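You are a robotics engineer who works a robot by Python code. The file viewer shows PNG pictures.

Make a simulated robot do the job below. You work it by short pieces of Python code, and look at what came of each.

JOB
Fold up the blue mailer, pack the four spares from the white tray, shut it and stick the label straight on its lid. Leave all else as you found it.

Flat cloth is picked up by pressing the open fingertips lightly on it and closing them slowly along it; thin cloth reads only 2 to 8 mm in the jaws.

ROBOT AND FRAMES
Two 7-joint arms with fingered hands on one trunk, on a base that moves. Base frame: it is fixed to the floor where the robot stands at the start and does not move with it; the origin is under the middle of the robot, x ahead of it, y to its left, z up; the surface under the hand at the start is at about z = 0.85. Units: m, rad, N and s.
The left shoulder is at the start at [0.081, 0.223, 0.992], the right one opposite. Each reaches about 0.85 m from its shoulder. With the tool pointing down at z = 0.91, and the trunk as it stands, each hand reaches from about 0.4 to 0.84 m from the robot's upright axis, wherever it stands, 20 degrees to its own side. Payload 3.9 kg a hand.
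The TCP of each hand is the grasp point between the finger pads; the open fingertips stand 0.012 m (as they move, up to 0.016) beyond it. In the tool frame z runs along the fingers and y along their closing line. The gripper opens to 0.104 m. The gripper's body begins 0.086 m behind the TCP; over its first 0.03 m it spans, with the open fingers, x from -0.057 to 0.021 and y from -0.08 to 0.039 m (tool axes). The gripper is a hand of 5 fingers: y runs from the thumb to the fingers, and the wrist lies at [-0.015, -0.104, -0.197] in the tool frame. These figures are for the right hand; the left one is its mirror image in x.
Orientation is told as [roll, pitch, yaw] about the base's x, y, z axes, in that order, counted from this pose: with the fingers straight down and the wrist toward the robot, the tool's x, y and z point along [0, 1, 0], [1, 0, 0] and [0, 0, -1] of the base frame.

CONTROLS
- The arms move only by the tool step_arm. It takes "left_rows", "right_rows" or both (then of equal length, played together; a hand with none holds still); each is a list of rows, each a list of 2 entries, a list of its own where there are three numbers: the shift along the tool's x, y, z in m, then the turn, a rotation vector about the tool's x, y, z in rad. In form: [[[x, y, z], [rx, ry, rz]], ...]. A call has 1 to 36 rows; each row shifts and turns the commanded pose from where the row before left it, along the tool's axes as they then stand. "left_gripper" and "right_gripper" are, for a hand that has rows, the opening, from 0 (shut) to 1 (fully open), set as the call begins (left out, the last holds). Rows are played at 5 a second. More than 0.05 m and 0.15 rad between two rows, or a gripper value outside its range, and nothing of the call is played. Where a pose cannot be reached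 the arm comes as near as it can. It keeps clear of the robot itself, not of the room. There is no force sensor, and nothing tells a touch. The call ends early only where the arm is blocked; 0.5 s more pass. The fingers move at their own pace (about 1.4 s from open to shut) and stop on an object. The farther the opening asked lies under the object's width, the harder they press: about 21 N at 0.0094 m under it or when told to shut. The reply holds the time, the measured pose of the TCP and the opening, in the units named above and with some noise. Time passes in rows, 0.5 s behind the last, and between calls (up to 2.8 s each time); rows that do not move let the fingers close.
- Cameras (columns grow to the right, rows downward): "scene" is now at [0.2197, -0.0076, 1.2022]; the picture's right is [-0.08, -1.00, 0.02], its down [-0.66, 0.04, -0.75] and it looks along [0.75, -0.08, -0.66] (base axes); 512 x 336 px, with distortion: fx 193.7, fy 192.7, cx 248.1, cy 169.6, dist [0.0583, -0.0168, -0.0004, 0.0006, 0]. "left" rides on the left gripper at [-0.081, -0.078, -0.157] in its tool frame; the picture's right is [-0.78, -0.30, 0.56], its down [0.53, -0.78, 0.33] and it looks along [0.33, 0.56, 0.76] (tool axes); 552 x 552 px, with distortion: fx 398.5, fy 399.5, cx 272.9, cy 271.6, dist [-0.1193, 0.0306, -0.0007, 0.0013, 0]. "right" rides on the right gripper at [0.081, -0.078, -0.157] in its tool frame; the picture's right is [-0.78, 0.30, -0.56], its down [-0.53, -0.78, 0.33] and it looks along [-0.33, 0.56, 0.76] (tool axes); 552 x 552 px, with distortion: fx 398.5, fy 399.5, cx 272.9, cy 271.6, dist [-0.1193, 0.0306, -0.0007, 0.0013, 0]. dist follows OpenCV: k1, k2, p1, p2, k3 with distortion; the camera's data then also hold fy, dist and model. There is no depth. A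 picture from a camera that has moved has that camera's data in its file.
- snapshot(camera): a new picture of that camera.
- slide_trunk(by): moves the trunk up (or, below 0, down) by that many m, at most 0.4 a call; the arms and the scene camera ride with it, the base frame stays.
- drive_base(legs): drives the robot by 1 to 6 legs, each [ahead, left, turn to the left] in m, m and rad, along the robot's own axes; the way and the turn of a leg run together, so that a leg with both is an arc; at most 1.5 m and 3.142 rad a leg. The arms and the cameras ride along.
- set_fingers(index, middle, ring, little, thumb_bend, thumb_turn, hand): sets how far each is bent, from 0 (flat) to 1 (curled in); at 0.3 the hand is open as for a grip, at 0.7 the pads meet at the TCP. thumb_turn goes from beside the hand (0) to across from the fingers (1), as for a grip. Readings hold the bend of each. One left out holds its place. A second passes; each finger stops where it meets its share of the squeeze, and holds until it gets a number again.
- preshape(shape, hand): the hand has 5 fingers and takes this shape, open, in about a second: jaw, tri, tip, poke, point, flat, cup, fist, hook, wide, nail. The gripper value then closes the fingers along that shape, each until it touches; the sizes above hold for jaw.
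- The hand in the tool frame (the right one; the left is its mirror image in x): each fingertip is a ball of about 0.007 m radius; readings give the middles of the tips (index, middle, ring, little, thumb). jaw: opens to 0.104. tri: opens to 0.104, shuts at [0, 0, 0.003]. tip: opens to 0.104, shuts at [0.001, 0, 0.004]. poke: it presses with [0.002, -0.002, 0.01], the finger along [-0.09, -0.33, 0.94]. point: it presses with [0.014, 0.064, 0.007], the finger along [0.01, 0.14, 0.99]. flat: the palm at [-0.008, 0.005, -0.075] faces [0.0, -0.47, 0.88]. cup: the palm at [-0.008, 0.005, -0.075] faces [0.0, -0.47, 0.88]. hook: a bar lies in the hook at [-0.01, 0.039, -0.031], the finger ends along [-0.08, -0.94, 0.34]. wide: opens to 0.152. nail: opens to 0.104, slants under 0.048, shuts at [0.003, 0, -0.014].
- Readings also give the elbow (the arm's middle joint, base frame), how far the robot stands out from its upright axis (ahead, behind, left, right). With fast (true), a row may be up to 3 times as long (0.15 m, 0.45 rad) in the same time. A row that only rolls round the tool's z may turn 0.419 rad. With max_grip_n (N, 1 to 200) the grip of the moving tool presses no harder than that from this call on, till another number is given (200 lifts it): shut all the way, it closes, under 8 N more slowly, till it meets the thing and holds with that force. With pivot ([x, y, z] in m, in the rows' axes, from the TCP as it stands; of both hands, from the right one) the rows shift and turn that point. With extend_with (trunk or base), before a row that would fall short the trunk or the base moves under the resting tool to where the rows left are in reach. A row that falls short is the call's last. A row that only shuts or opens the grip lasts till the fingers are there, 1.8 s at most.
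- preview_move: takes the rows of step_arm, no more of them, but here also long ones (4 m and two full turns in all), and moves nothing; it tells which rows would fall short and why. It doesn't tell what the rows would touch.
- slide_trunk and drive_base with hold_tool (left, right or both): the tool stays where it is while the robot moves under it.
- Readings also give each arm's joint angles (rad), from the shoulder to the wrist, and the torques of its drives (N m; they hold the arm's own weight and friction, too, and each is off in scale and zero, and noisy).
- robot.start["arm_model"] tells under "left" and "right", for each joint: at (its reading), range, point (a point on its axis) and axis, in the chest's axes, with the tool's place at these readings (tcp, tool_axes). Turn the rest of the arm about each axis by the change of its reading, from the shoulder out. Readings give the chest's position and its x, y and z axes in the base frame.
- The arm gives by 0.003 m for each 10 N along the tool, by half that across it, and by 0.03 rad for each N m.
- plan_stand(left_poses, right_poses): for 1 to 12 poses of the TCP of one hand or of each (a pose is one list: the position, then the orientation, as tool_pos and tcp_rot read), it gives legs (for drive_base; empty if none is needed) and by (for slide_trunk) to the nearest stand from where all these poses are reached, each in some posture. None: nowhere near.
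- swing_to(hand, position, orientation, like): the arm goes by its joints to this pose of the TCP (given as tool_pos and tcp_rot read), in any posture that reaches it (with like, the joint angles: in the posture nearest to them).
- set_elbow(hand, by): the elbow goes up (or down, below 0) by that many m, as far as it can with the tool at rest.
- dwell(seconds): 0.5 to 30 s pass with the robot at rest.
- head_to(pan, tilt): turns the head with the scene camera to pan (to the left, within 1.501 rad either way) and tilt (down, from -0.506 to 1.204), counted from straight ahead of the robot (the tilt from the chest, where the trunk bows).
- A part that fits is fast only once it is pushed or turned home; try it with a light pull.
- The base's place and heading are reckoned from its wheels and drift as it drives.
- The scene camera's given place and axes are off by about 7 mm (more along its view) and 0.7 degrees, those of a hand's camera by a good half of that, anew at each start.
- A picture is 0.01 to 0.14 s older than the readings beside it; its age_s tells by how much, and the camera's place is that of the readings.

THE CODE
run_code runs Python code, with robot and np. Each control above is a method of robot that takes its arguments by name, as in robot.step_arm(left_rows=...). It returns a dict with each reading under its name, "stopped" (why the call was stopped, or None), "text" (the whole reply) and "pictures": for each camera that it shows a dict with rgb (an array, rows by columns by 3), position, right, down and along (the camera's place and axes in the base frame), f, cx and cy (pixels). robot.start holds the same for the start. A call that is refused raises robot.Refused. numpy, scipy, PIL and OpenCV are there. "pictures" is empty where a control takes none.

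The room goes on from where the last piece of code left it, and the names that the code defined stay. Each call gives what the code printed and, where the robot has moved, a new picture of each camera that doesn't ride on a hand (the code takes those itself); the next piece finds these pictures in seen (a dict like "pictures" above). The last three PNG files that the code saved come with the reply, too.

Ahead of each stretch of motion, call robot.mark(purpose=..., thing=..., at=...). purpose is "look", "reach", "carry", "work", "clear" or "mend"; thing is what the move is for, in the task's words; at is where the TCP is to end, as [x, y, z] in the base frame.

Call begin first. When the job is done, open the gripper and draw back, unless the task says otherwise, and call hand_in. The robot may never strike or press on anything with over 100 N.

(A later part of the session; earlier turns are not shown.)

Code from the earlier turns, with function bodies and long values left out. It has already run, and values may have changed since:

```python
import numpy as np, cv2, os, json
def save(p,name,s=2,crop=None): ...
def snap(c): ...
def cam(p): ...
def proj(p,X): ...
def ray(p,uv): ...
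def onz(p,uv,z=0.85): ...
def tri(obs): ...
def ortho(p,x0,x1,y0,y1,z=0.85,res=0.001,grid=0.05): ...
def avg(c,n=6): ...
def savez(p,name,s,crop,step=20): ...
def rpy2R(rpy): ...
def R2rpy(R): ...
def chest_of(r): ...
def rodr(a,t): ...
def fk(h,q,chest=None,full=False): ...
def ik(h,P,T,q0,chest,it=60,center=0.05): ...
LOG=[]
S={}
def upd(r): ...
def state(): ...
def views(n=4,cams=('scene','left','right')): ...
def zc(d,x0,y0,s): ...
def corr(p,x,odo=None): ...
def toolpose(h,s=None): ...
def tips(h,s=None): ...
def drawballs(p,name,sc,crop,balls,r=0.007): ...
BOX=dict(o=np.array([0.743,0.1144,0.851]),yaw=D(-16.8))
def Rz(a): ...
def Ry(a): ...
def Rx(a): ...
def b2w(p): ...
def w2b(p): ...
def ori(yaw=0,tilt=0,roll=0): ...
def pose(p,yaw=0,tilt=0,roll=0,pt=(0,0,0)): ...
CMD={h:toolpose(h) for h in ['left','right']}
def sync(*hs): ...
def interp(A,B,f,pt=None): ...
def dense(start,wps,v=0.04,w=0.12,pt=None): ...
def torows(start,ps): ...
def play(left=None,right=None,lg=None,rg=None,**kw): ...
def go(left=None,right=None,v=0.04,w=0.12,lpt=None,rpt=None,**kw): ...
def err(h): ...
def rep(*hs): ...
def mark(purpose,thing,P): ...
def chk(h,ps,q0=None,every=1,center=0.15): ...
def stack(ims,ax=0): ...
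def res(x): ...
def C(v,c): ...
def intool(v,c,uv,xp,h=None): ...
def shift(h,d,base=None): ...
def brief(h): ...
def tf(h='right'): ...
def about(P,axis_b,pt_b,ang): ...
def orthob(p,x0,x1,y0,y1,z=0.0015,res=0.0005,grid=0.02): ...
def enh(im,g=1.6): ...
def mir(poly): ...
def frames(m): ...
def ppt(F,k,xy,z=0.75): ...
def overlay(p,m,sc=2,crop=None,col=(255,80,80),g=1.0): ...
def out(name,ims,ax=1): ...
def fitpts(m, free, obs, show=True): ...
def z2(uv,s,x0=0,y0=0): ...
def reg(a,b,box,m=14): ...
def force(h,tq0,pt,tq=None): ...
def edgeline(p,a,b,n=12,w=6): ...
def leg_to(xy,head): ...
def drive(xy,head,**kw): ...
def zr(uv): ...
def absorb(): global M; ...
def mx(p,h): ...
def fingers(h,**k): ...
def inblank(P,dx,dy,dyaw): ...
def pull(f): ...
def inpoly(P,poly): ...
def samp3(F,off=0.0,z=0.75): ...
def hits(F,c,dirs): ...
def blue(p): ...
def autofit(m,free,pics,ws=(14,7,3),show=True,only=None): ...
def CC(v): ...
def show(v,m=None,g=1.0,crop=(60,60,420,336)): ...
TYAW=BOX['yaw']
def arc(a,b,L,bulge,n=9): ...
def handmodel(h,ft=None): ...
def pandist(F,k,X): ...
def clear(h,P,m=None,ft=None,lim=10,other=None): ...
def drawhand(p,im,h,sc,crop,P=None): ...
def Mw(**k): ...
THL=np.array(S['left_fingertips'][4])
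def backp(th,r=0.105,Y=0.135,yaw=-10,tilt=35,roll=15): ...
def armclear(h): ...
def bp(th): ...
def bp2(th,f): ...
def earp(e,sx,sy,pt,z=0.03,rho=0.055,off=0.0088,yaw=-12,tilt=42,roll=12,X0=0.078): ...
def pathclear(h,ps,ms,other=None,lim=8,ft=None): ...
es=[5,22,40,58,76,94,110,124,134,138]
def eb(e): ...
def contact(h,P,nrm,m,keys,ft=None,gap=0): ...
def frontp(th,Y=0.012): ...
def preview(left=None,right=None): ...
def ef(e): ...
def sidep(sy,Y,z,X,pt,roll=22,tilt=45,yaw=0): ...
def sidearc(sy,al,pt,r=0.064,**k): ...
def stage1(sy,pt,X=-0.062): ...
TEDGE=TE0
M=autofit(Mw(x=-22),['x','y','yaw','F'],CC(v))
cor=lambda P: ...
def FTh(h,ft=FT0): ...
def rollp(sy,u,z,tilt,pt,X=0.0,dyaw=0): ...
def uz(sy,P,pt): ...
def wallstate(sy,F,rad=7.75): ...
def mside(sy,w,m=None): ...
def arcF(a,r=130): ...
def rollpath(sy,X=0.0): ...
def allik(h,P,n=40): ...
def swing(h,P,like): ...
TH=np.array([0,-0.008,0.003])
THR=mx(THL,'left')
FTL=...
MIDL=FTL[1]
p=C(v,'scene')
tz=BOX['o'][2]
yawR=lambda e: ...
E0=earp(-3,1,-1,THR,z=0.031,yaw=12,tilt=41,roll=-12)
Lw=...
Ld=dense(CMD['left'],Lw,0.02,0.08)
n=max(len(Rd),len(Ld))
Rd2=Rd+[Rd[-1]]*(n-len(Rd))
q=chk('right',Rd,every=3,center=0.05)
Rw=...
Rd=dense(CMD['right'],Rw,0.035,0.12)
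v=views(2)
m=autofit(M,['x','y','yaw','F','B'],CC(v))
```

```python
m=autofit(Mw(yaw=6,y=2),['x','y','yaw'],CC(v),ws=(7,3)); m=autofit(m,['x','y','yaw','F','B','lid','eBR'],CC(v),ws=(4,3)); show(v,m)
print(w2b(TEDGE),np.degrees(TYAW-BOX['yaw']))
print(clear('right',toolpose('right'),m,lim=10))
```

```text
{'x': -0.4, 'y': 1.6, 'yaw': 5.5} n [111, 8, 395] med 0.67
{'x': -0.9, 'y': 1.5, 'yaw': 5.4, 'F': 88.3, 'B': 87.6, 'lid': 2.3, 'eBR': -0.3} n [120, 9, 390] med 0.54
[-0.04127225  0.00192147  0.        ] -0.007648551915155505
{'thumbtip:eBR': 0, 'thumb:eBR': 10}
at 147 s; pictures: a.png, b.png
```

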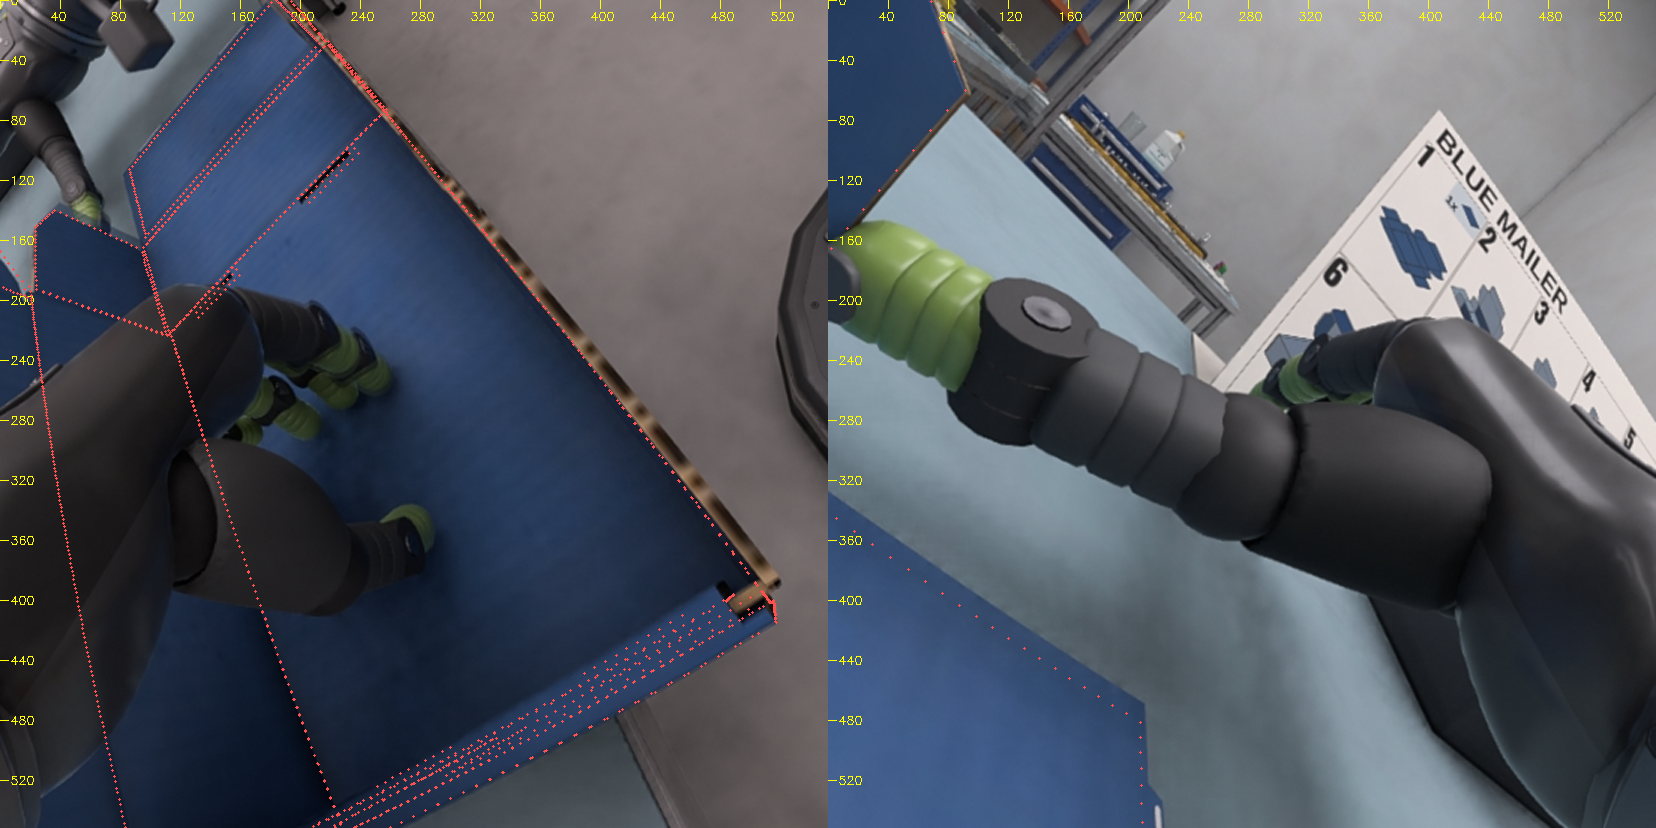

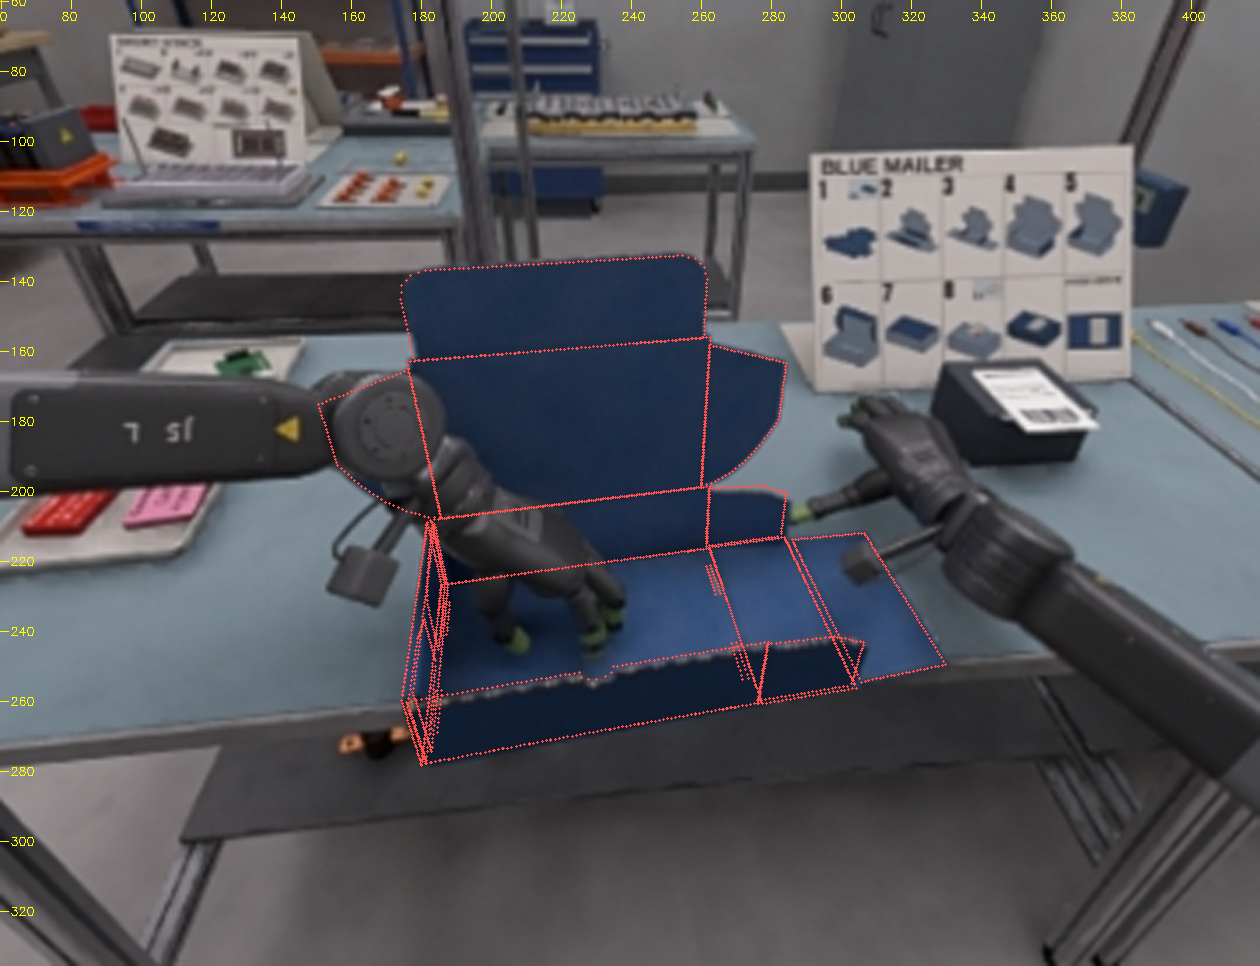

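```python
T=lambda x,y,z=0.031,yaw=12: pose([x,y,z],yaw,41,-12,pt=THR)
Rw=[T(0.095,-0.207),T(0.119,-0.207),T(0.119,-0.207),T(0.118,-0.172),(*T(0.105,-0.170),0.012),(*T(0.078,-0.173),0.008)]
Rd=dense(CMD['right'],Rw,0.016); print(len(Rd))
LH=CMD['left']
mark('mend','mailer turned on the table',Rd[-1])
r=play(left=[LH,LH,shift('left',[0,0,0.006]),shift('left',[0,0,0.012])],right=Rd); rep()
v=views(2); m=autofit(Mw(yaw=1,x=-5),['x','y','yaw'],CC(v)); m=autofit(m,['x','y','yaw','eBR'],CC(v),ws=(7,3)); show(v,m)
```

```text
14
left err [ 0.6 -0.5  1. ] [ 0.14  0.17 -0.01] tcp [-13.3  51.5  24.5] w 0.0455 bend [0.35, 0.34, 0.35, 0.36, 0.71, 1.0]
   tips [[-20.0, -0.2, 13.0], [-4.5, -0.1, 12.1], [13.7, -1.0, 15.4], [30.1, -1.6, 33.4], [-12.2, 59.0, 23.6]]
   q [2.037, 0.478, -2.152, 1.62, -0.848, 0.78, 2.32] tq [12.57, 0.84, 8.14, -2.22, 0.36, -0.31, 0.01]
right err [-1.6  0.2  0.9] [ 0.21  0.14 -0.02] tcp [ 170.6 -278.8   12. ] w 0.1425 bend [0.35, 0.35, 0.35, 0.36, 0.27, 0.04]
   tips [[212.3, -265.9, 43.4], [213.4, -282.2, 45.8], [211.7, -297.6, 50.3], [201.5, -313.3, 64.4], [85.0, -172.5, 30.8]]
   q [0.757, 0.789, -0.766, 1.682, -0.091, -0.641, 0.942] tq [12.66, 4.68, 7.34, 2.29, -0.73, 0.41, -0.45]
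{'x': -7.3, 'y': 3.4, 'yaw': 1.7} n [125, 28, 398] med 0.64
{'x': -7.3, 'y': 3.5, 'yaw': 1.7, 'eBR': 7.0} n [137, 19, 404] med 0.59
at 151 s; pictures: scene, a.png, b.png
```

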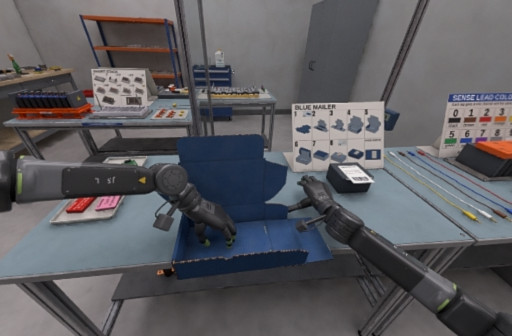

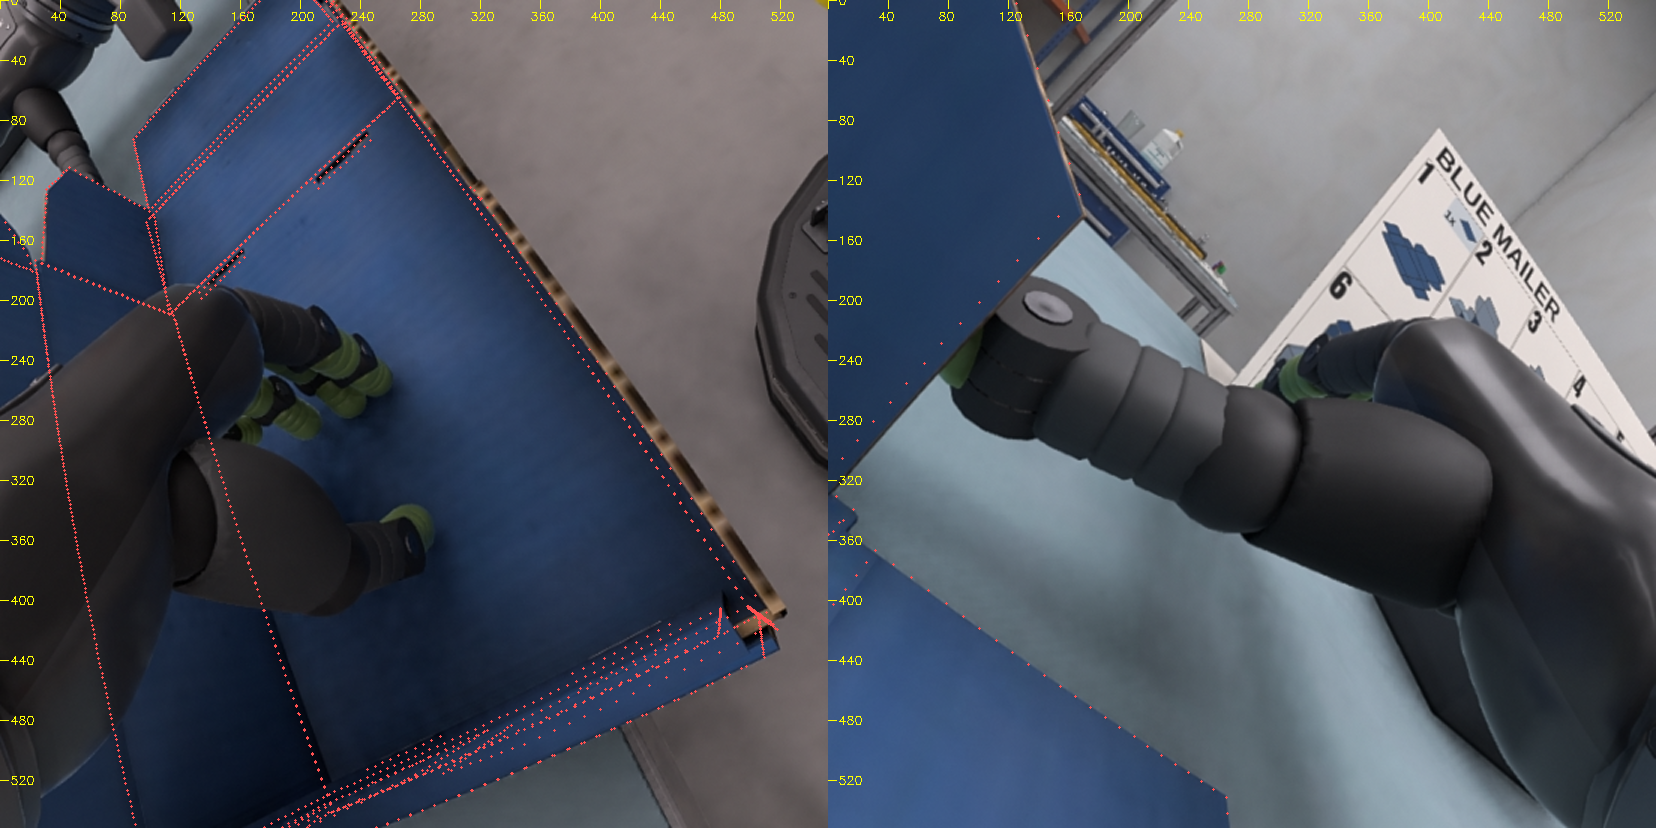

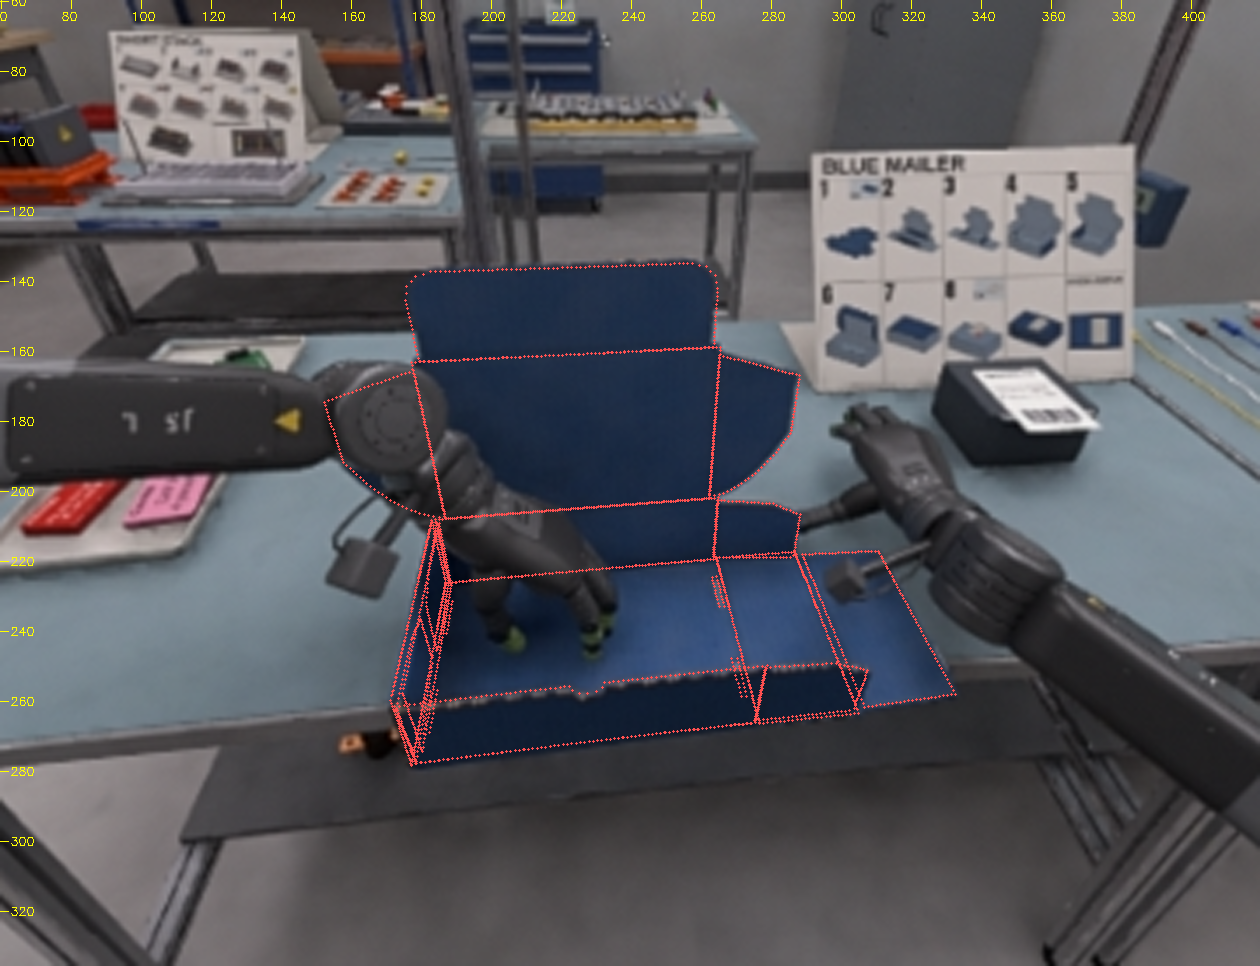

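```python
M.update({k:m[k] for k in ('x','y','yaw')})
v=views(4)
a=C(LOG[-3],'left'); b=C(v,'left')
def br(p,g=1.8): q=dict(p); q['rgb']=np.clip(p['rgb'].astype(float)*g,0,255).astype(np.uint8); return q
out('a.png',[savez(br(a),'tmp.jpg',3,(260,350,552,552),20),savez(br(b),'tmp.jpg',3,(260,350,552,552),20)])
out('b.png',savez(br(C(v,'scene')),'tmp.jpg',9,(160,195,240,285),10))
print(w2b(b['position']))
```

```text
[-0.09817778  0.10931785  0.18998687]
at 151 s; pictures: a.png, b.png
```

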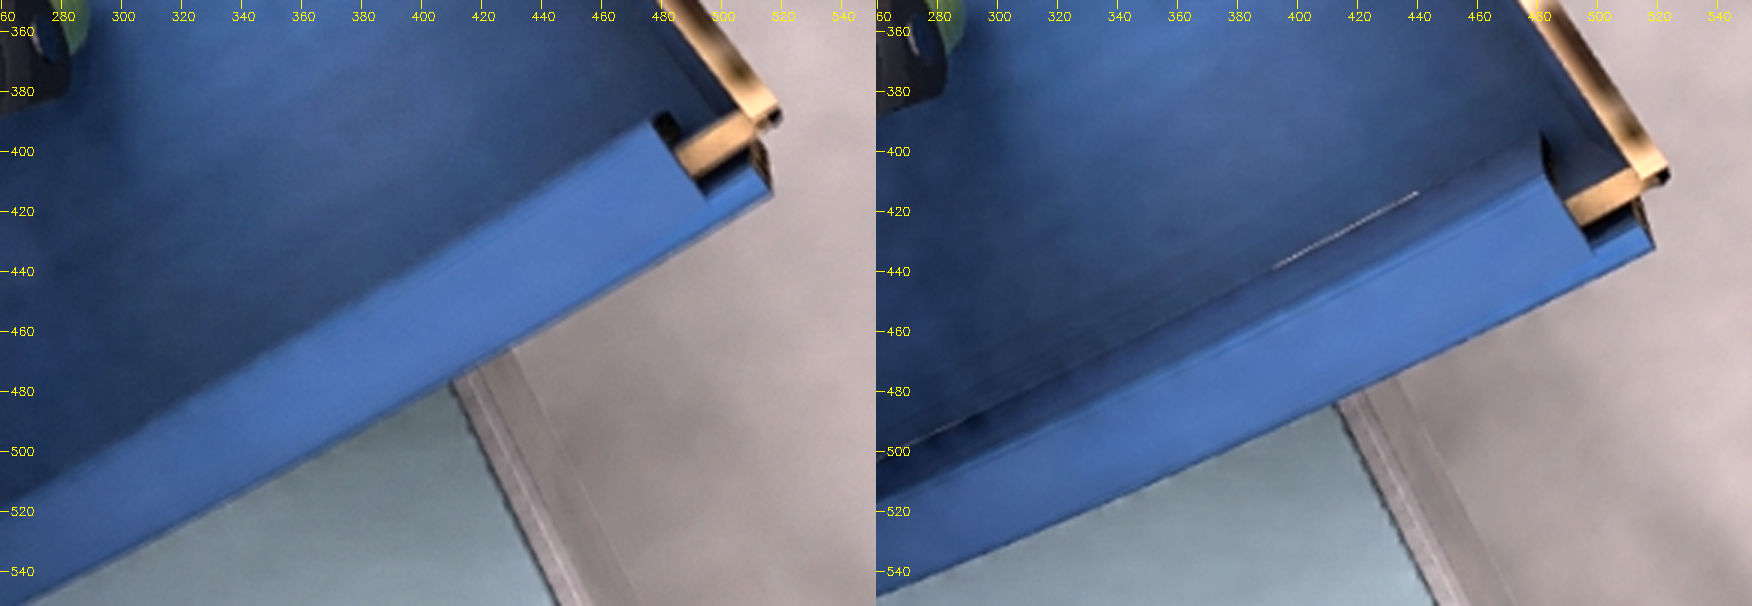

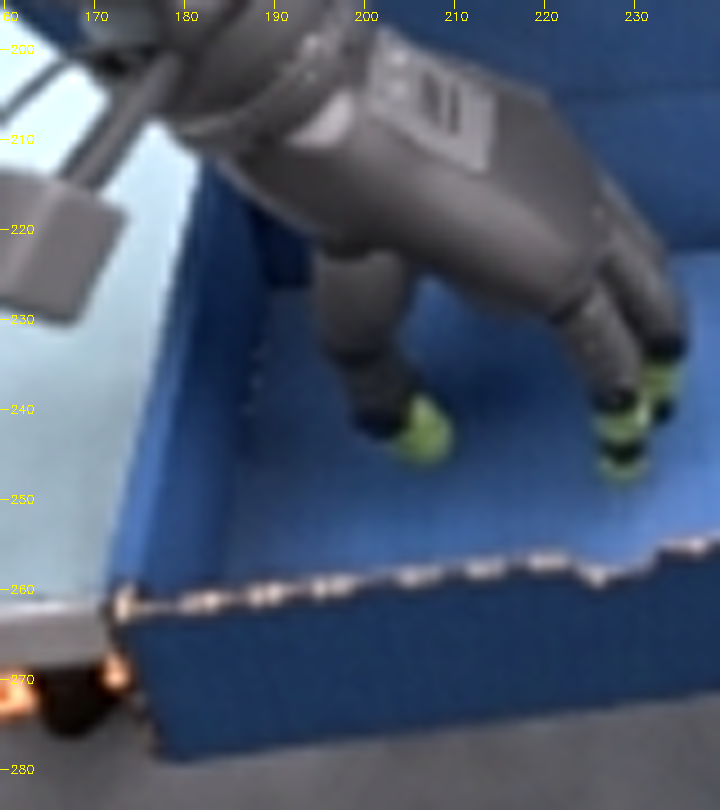

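```python
absorb()
for uv in ((392,438.5),(440,413.5)): print(np.round(w2b(onz(b,np.array(uv,float),BOX['o'][2]+0.002))*1000,1))
for uv in ((483,409),(498,435),(519,432),(522,409)): print(uv,np.round(w2b(onz(b,np.array(uv,float),BOX['o'][2]+0.077))*1000,1))
print(w2b(b['position']),w2b(TEDGE),np.degrees(TYAW-BOX['yaw']))
```

```text
[-32.7 113.1   2. ]
[-57.  112.9   2. ]
(483, 409) [-79.1 114.9  77. ]
(498, 435) [-78.8 121.8  77. ]
(519, 432) [-83.4 123.2  77. ]
(522, 409) [-86.9 119.   77. ]
[-0.08768524  0.10846884  0.18998687] [-0.03400551 -0.00057568  0.        ] -1.7153739073905694
at 151 s; pictures: none, as the robot has not moved
```

```python
TR=np.array(S['right_fingertips'][4]); print(TR, w2b(tips('right')[4]))
Rw=[earp(e,1,-1,TR,z=0.031,yaw=10.5+12*e/138,tilt=41,roll=-12) for e in (12,26,42,60,78,95,110,124,134,138)]
for e,P in zip((12,26,42,60,78,95,110,124,134,138),Rw): 
    c=clear('right',P,Mw(eBR=e),lim=5); print(e,c)
mark('work','mailer rear-right ear',Rw[-1])
r=play(left=[shift('left',[0,0,-0.007]),shift('left',[0,0,-0.012])],right=[CMD['right']]+dense(CMD['right'],Rw,0.02,0.12)); rep()
v=views(2); m=autofit(Mw(eBR=135),['x','y','yaw'],CC(v),ws=(7,3)); show(v,m)
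```

```text
[ 0.1079 -0.0346 -0.0784] [ 0.08704471 -0.17868458  0.03084375]
12 {'thumbtip:eBR': -2, 'thumb:eBR': 0}
26 {'thumbtip:eBR': -1, 'thumb:eBR': 3}
42 {'thumbtip:eBR': -1}
60 {'thumbtip:eBR': -1, 'camera:eFR': 3}
78 {'camera:eFR': -5, 'thumbtip:eBR': 0}
95 {'camera:eFR': -8, 'thumbtip:eBR': 1, 'bracket:eFR': 5}
110 {'camera:eFR': -6, 'thumbtip:eBR': 1}
124 {'wrist:eFR': -2, 'camera:eFR': -1, 'thumbtip:eBR': 1, 'camera:F': 4}
134 {'wrist:eFR': -6, 'thumbtip:eBR': 2, 'camera:eFR': 4}
138 {'wrist:eFR': -6, 'thumbtip:eBR': 2}
left err [-0.2 -2.2  8.3] [-1.6  -0.41  0.02] tcp [-5.3 46.5 19.8] w 0.0455 bend [0.35, 0.36, 0.35, 0.36, 0.71, 1.0]
   tips [[-13.5, -5.3, 9.8], [1.0, -3.8, 9.9], [20.2, -7.0, 12.6], [36.3, -7.6, 30.8], [-4.0, 53.9, 18.7]]
   q [2.014, 0.492, -2.143, 1.625, -0.85, 0.749, 2.302] tq [7.69, -2.11, 1.1, -0.85, -0.81, 0.24, 0.05]
right err [-1.7  1.  -0.3] [0.24 0.14 0.25] tcp [ 136.6 -173.    12.5] w 0.1457 bend [0.35, 0.35, 0.35, 0.36, 0.3, 0.0]
   tips [[175.1, -152.6, 43.9], [179.2, -168.4, 46.3], [180.4, -183.9, 50.8], [173.3, -201.2, 64.9], [28.7, -83.5, 38.8]]
   q [0.771, 0.712, -0.864, 1.813, -0.061, -0.654, 0.869] tq [12.22, 4.53, 6.98, 2.7, -0.74, 0.46, -0.28]
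{'x': 1.2, 'y': -0.6, 'yaw': -0.3} n [136, 47, 374] med 0.82
at 155 s; pictures: scene, a.png, b.png
```

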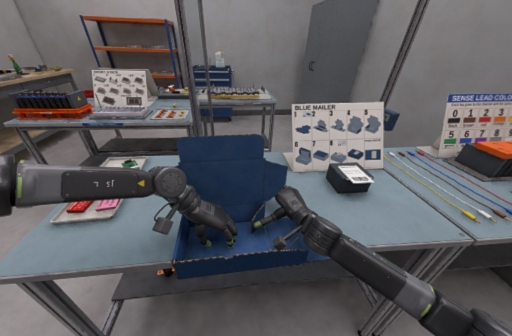

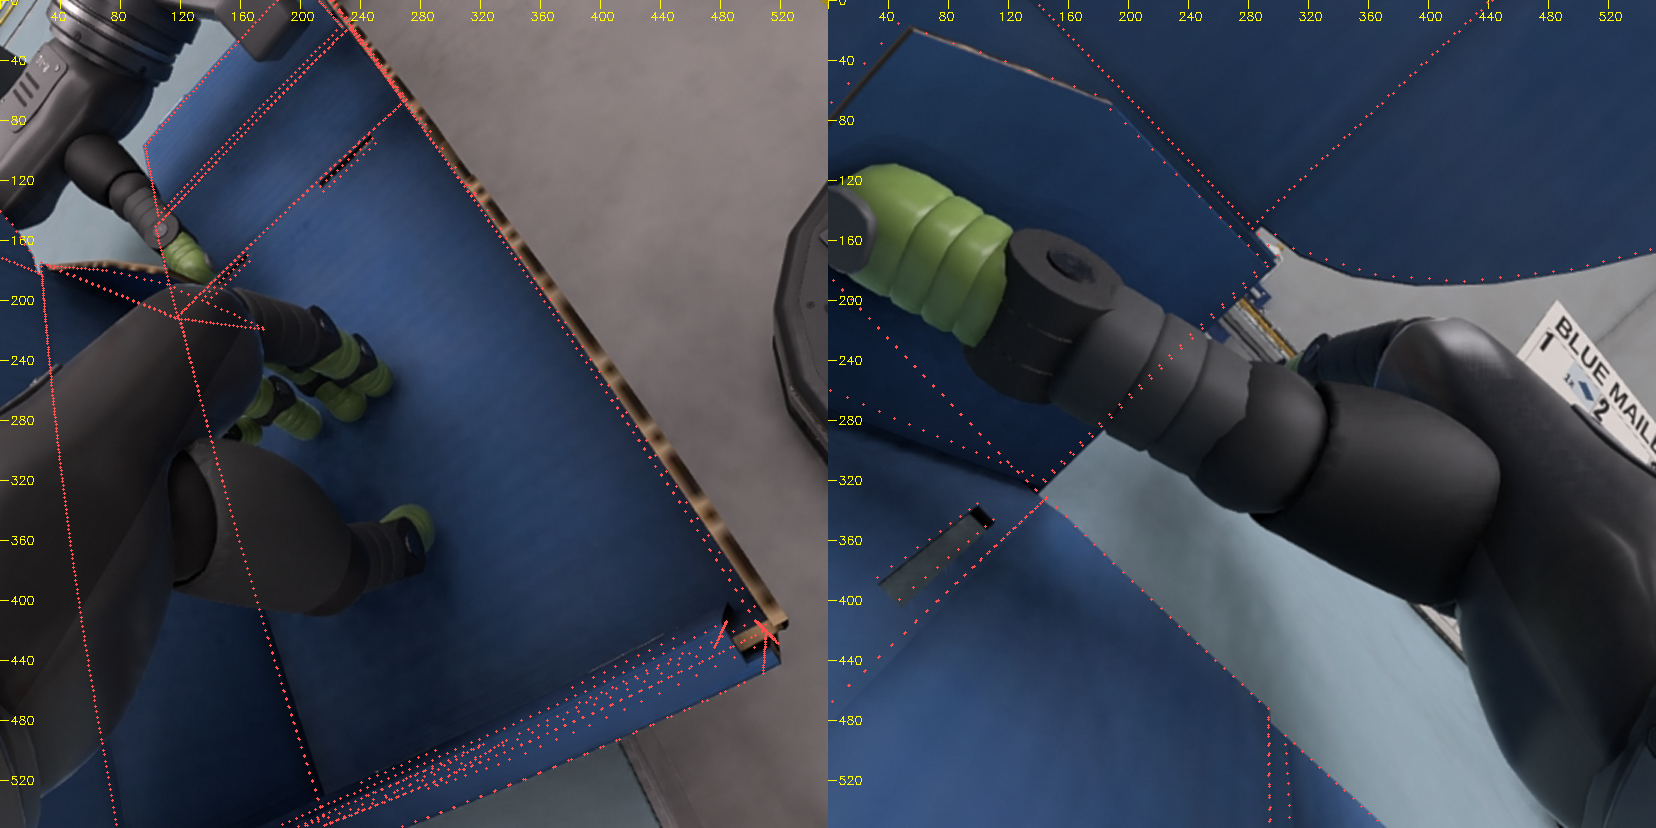

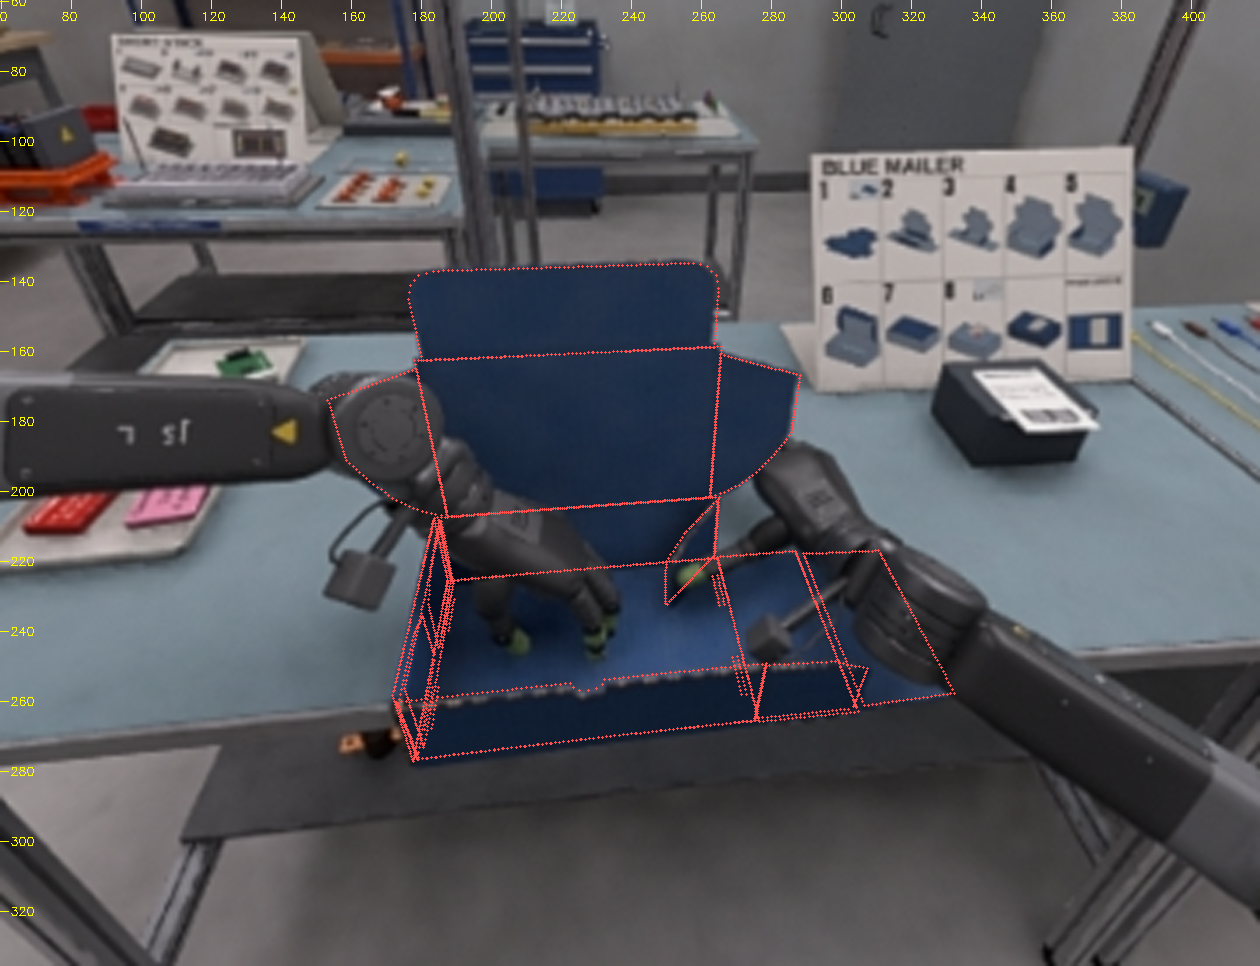

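```python
M.update({k:m[k] for k in ('x','y','yaw')}); absorb()
TR=np.array(S['right_fingertips'][4]); print(TR)
T=lambda x,y,z=0.031,yaw=12,tilt=41: pose([x,y,z],yaw,tilt,-12,pt=TR)
Rw=[T(0.034,-0.11,0.039,24),T(0.036,-0.15,0.041,24),T(0.02,-0.205,0.045,18),T(-0.04,-0.228,0.04,8),T(-0.10,-0.226,0.034,-2),T(-0.106,-0.205,0.033,-2),(*T(-0.104,-0.178,0.033,-2),0.014)]
Rd=dense(CMD['right'],Rw,0.03,0.12); print(len(Rd))
print(pathclear('right',Rd[2:],Mw(eBR=90),lim=16))
q=chk('right',Rd,every=3,center=0.03)
EF=(5,22,40,58,76,94,110,124,134,138)
Fw=[earp(e,-1,-1,TR,z=0.033,yaw=-2+4*e/138,tilt=41,roll=-12,X0=0.081) for e in EF]
for e,P in zip(EF,Fw): print(e,clear('right',P,Mw(eBR=90,eFR=e),lim=10,other=toolpose('left')))
chk('right',Fw,q,every=3,center=0.03)
```

```text
[ 0.1088 -0.0322 -0.0865]
15
{'camera:eFR': (12, 1), 'thumbtip:eFR': (14, 12), 'thumb:eFR': (15, 12)}
0 [ 0.8   0.76 -0.87  1.75 -0.   -0.56  0.85] e 0.0000 m 0.76 elbow [-0.29 -0.44  0.07] wrist [-0.06 -0.26  0.09]
3 [ 0.76  0.89 -0.83  1.76  0.04 -0.48  0.88] e 0.0000 m 0.75 elbow [-0.32 -0.47  0.09] wrist [-0.06 -0.31  0.1 ]
6 [ 0.54  1.02 -0.65  1.91 -0.07 -0.56  1.02] e 0.0000 m 0.60 elbow [-0.37 -0.5   0.1 ] wrist [-0.11 -0.34  0.1 ]
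9 [ 0.18  1.13 -0.44  2.18 -0.3  -0.81  1.25] e 0.0000 m 0.34 elbow [-0.44 -0.52  0.11] wrist [-0.19 -0.34  0.09]
12 [-0.01  1.11 -0.41  2.37 -0.46 -1.07  1.29] e 0.0000 m 0.14 elbow [-0.46 -0.51  0.1 ] wrist [-0.25 -0.3   0.09]
14 [ 0.07  0.99 -0.48  2.39 -0.47 -1.13  1.18] e 0.0000 m 0.13 elbow [-0.45 -0.49  0.07] wrist [-0.25 -0.27  0.09]
5 {'thumbtip:eFR': 0, 'thumb:eFR': 2, 'other thumbtip-index': 164}
22 {'thumbtip:eFR': 0, 'thumb:eFR': 5, 'other thumbtip-index': 158}
40 {'thumbtip:eFR': 0, 'thumb:eFR': 7, 'other thumbtip-index': 147}
58 {'thumbtip:eFR': 0, 'thumb:eFR': 9, 'other thumbtip-index': 133}
76 {'thumbtip:eFR': 0, 'thumb:eFR': 10, 'other thumbtip-index': 118}
94 {'thumbtip:eFR': 0, 'other thumbtip-index': 100}
110 {'thumbtip:eFR': 1, 'thumb:eFR': 9, 'other thumbtip-index': 85}
124 {'thumbtip:eFR': 1, 'thumb:eFR': 8, 'other thumbtip-index': 73}
134 {'thumbtip:eFR': 1, 'thumb:eFR': 7, 'other thumbtip-index': 66}
138 {'thumbtip:eFR': 1, 'thumb:eFR': 7, 'other thumbtip-index': 64}
0 [ 0.14  0.95 -0.5   2.33 -0.44 -1.11  1.14] e 0.0000 m 0.18 elbow [-0.44 -0.49  0.06] wrist [-0.23 -0.27  0.09]
3 [ 0.32  0.82 -0.56  2.19 -0.37 -1.07  1.03] e 0.0000 m 0.32 elbow [-0.4  -0.46  0.03] wrist [-0.18 -0.25  0.09]
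6 [ 0.41  0.67 -0.64  2.15 -0.41 -1.12  0.94] e 0.0000 m 0.37 elbow [-0.37 -0.42  0.01] wrist [-0.17 -0.21  0.09]
9 [ 0.4   0.61 -0.67  2.17 -0.45 -1.16  0.9 ] e 0.0000 m 0.34 elbow [-0.37 -0.4  -0.01] wrist [-0.18 -0.19  0.09]
at 155 s; pictures: none, as the robot has not moved
```

```python
Rd=dense(CMD['right'],Rw[:5],0.03,0.12); Rd+=[Rd[-1]]+dense(Rd[-1],Rw[5:],0.022)
mark('reach','mailer front-right ear',Rd[-1])
r=play(right=Rd); rep('right')
v=views(2); m=autofit(Mw(eBR=90),['x','y','yaw','eBR','F','eFR'],CC(v),ws=(7,3)); show(v,m)
```

```text
right err [-0.8 -0.3 -0.1] [0.33 0.19 0.07] tcp [ -44.2 -304.9    7.2] w 0.1427 bend [0.35, 0.35, 0.35, 0.36, 0.29, 0.04]
   tips [[-0.6, -302.4, 38.5], [-3.5, -318.5, 40.9], [-8.8, -333.1, 45.4], [-22.5, -345.9, 59.5], [-102.2, -181.5, 27.1]]
   q [0.094, 1.052, -0.524, 2.402, -0.469, -1.152, 1.246] tq [4.02, 8.53, 6.1, 2.89, -1.41, 0.28, -0.29]
{'x': -3.2, 'y': 0.4, 'yaw': 0.6, 'eBR': 91.9, 'F': 88.6, 'eFR': -1.9} n [93, 28, 401] med 0.47
at 159 s; pictures: scene, a.png, b.png
```

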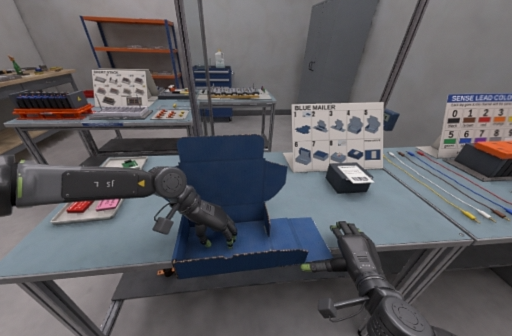

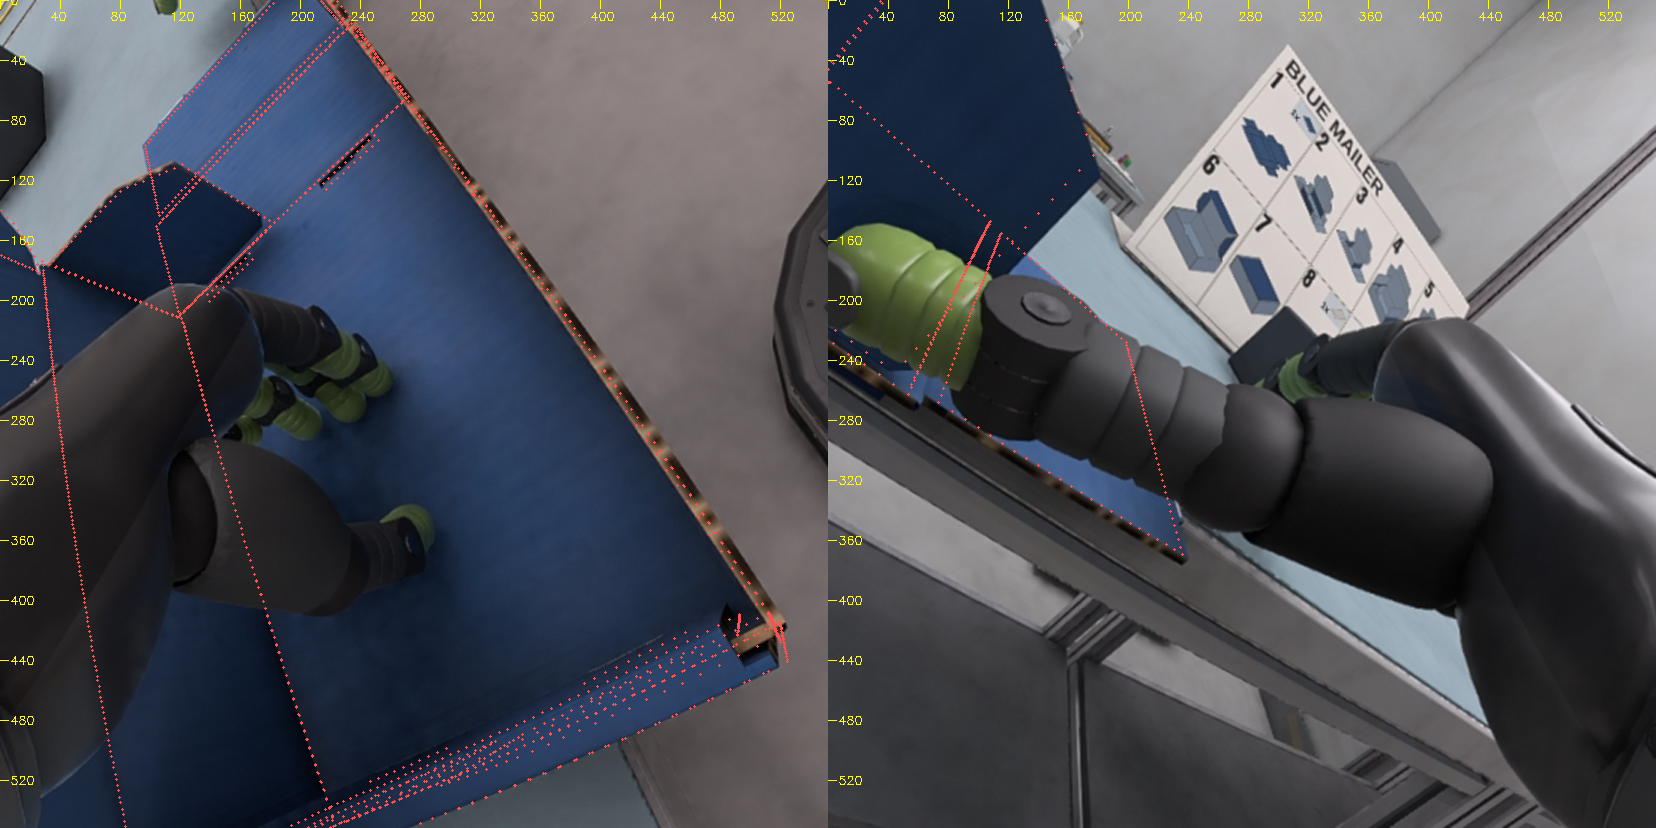

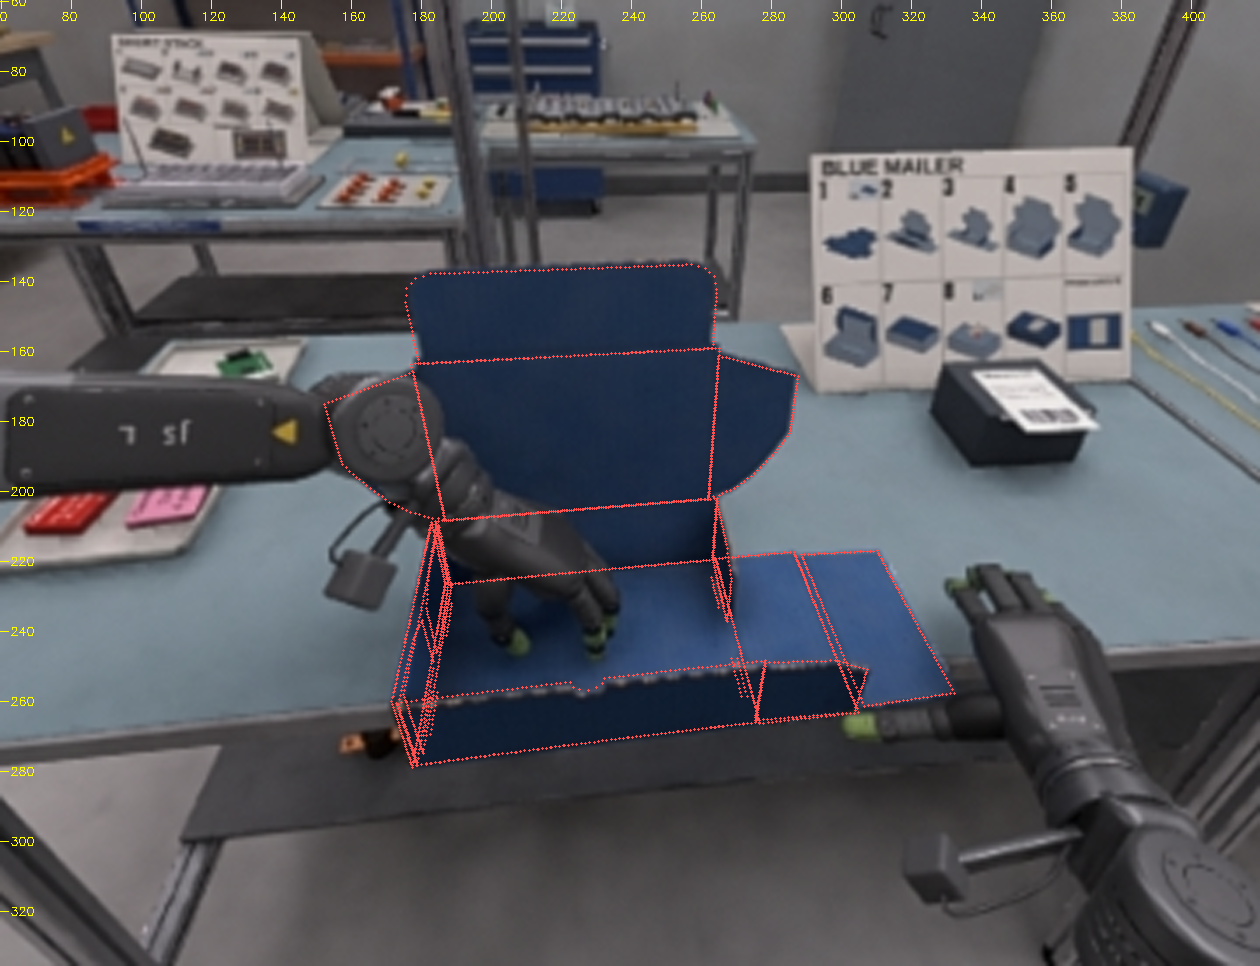

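```python
M.update(x=-2,y=0.3,yaw=0.4,eBR=91,F=87); absorb()
TR=np.array(S['right_fingertips'][4]); print(TR)
Fw=[earp(e,-1,-1,TR,z=0.032,yaw=-2+4*e/138,tilt=41,roll=-12,X0=0.080) for e in EF]
mark('work','mailer front-right ear',Fw[-1])
r=go(right=Fw,v=0.02); rep('right')
v=views(2); m=autofit(Mw(eFR=135),['x','y','yaw'],CC(v),ws=(7,3)); show(v,m)
```

```text
[ 0.1073 -0.0345 -0.0792]
right err [-1.  -2.3  1.4] [ 0.02  0.09 -0.41] tcp [  28.8 -206.5   14.4] w 0.1432 bend [0.35, 0.35, 0.35, 0.36, 0.34, 0.0]
   tips [[72.2, -201.2, 45.8], [70.2, -217.4, 48.2], [65.8, -232.3, 52.8], [52.9, -245.8, 66.9], [-35.9, -84.6, 39.1]]
   q [0.452, 0.663, -0.738, 2.208, -0.438, -1.216, 0.96] tq [8.24, 2.31, 4.23, 4.89, -1.03, 0.87, -0.25]
{'x': 1.6, 'y': -0.7, 'yaw': 0.2} n [204, 55, 341] med 0.78
at 161 s; pictures: scene, a.png, b.png
```

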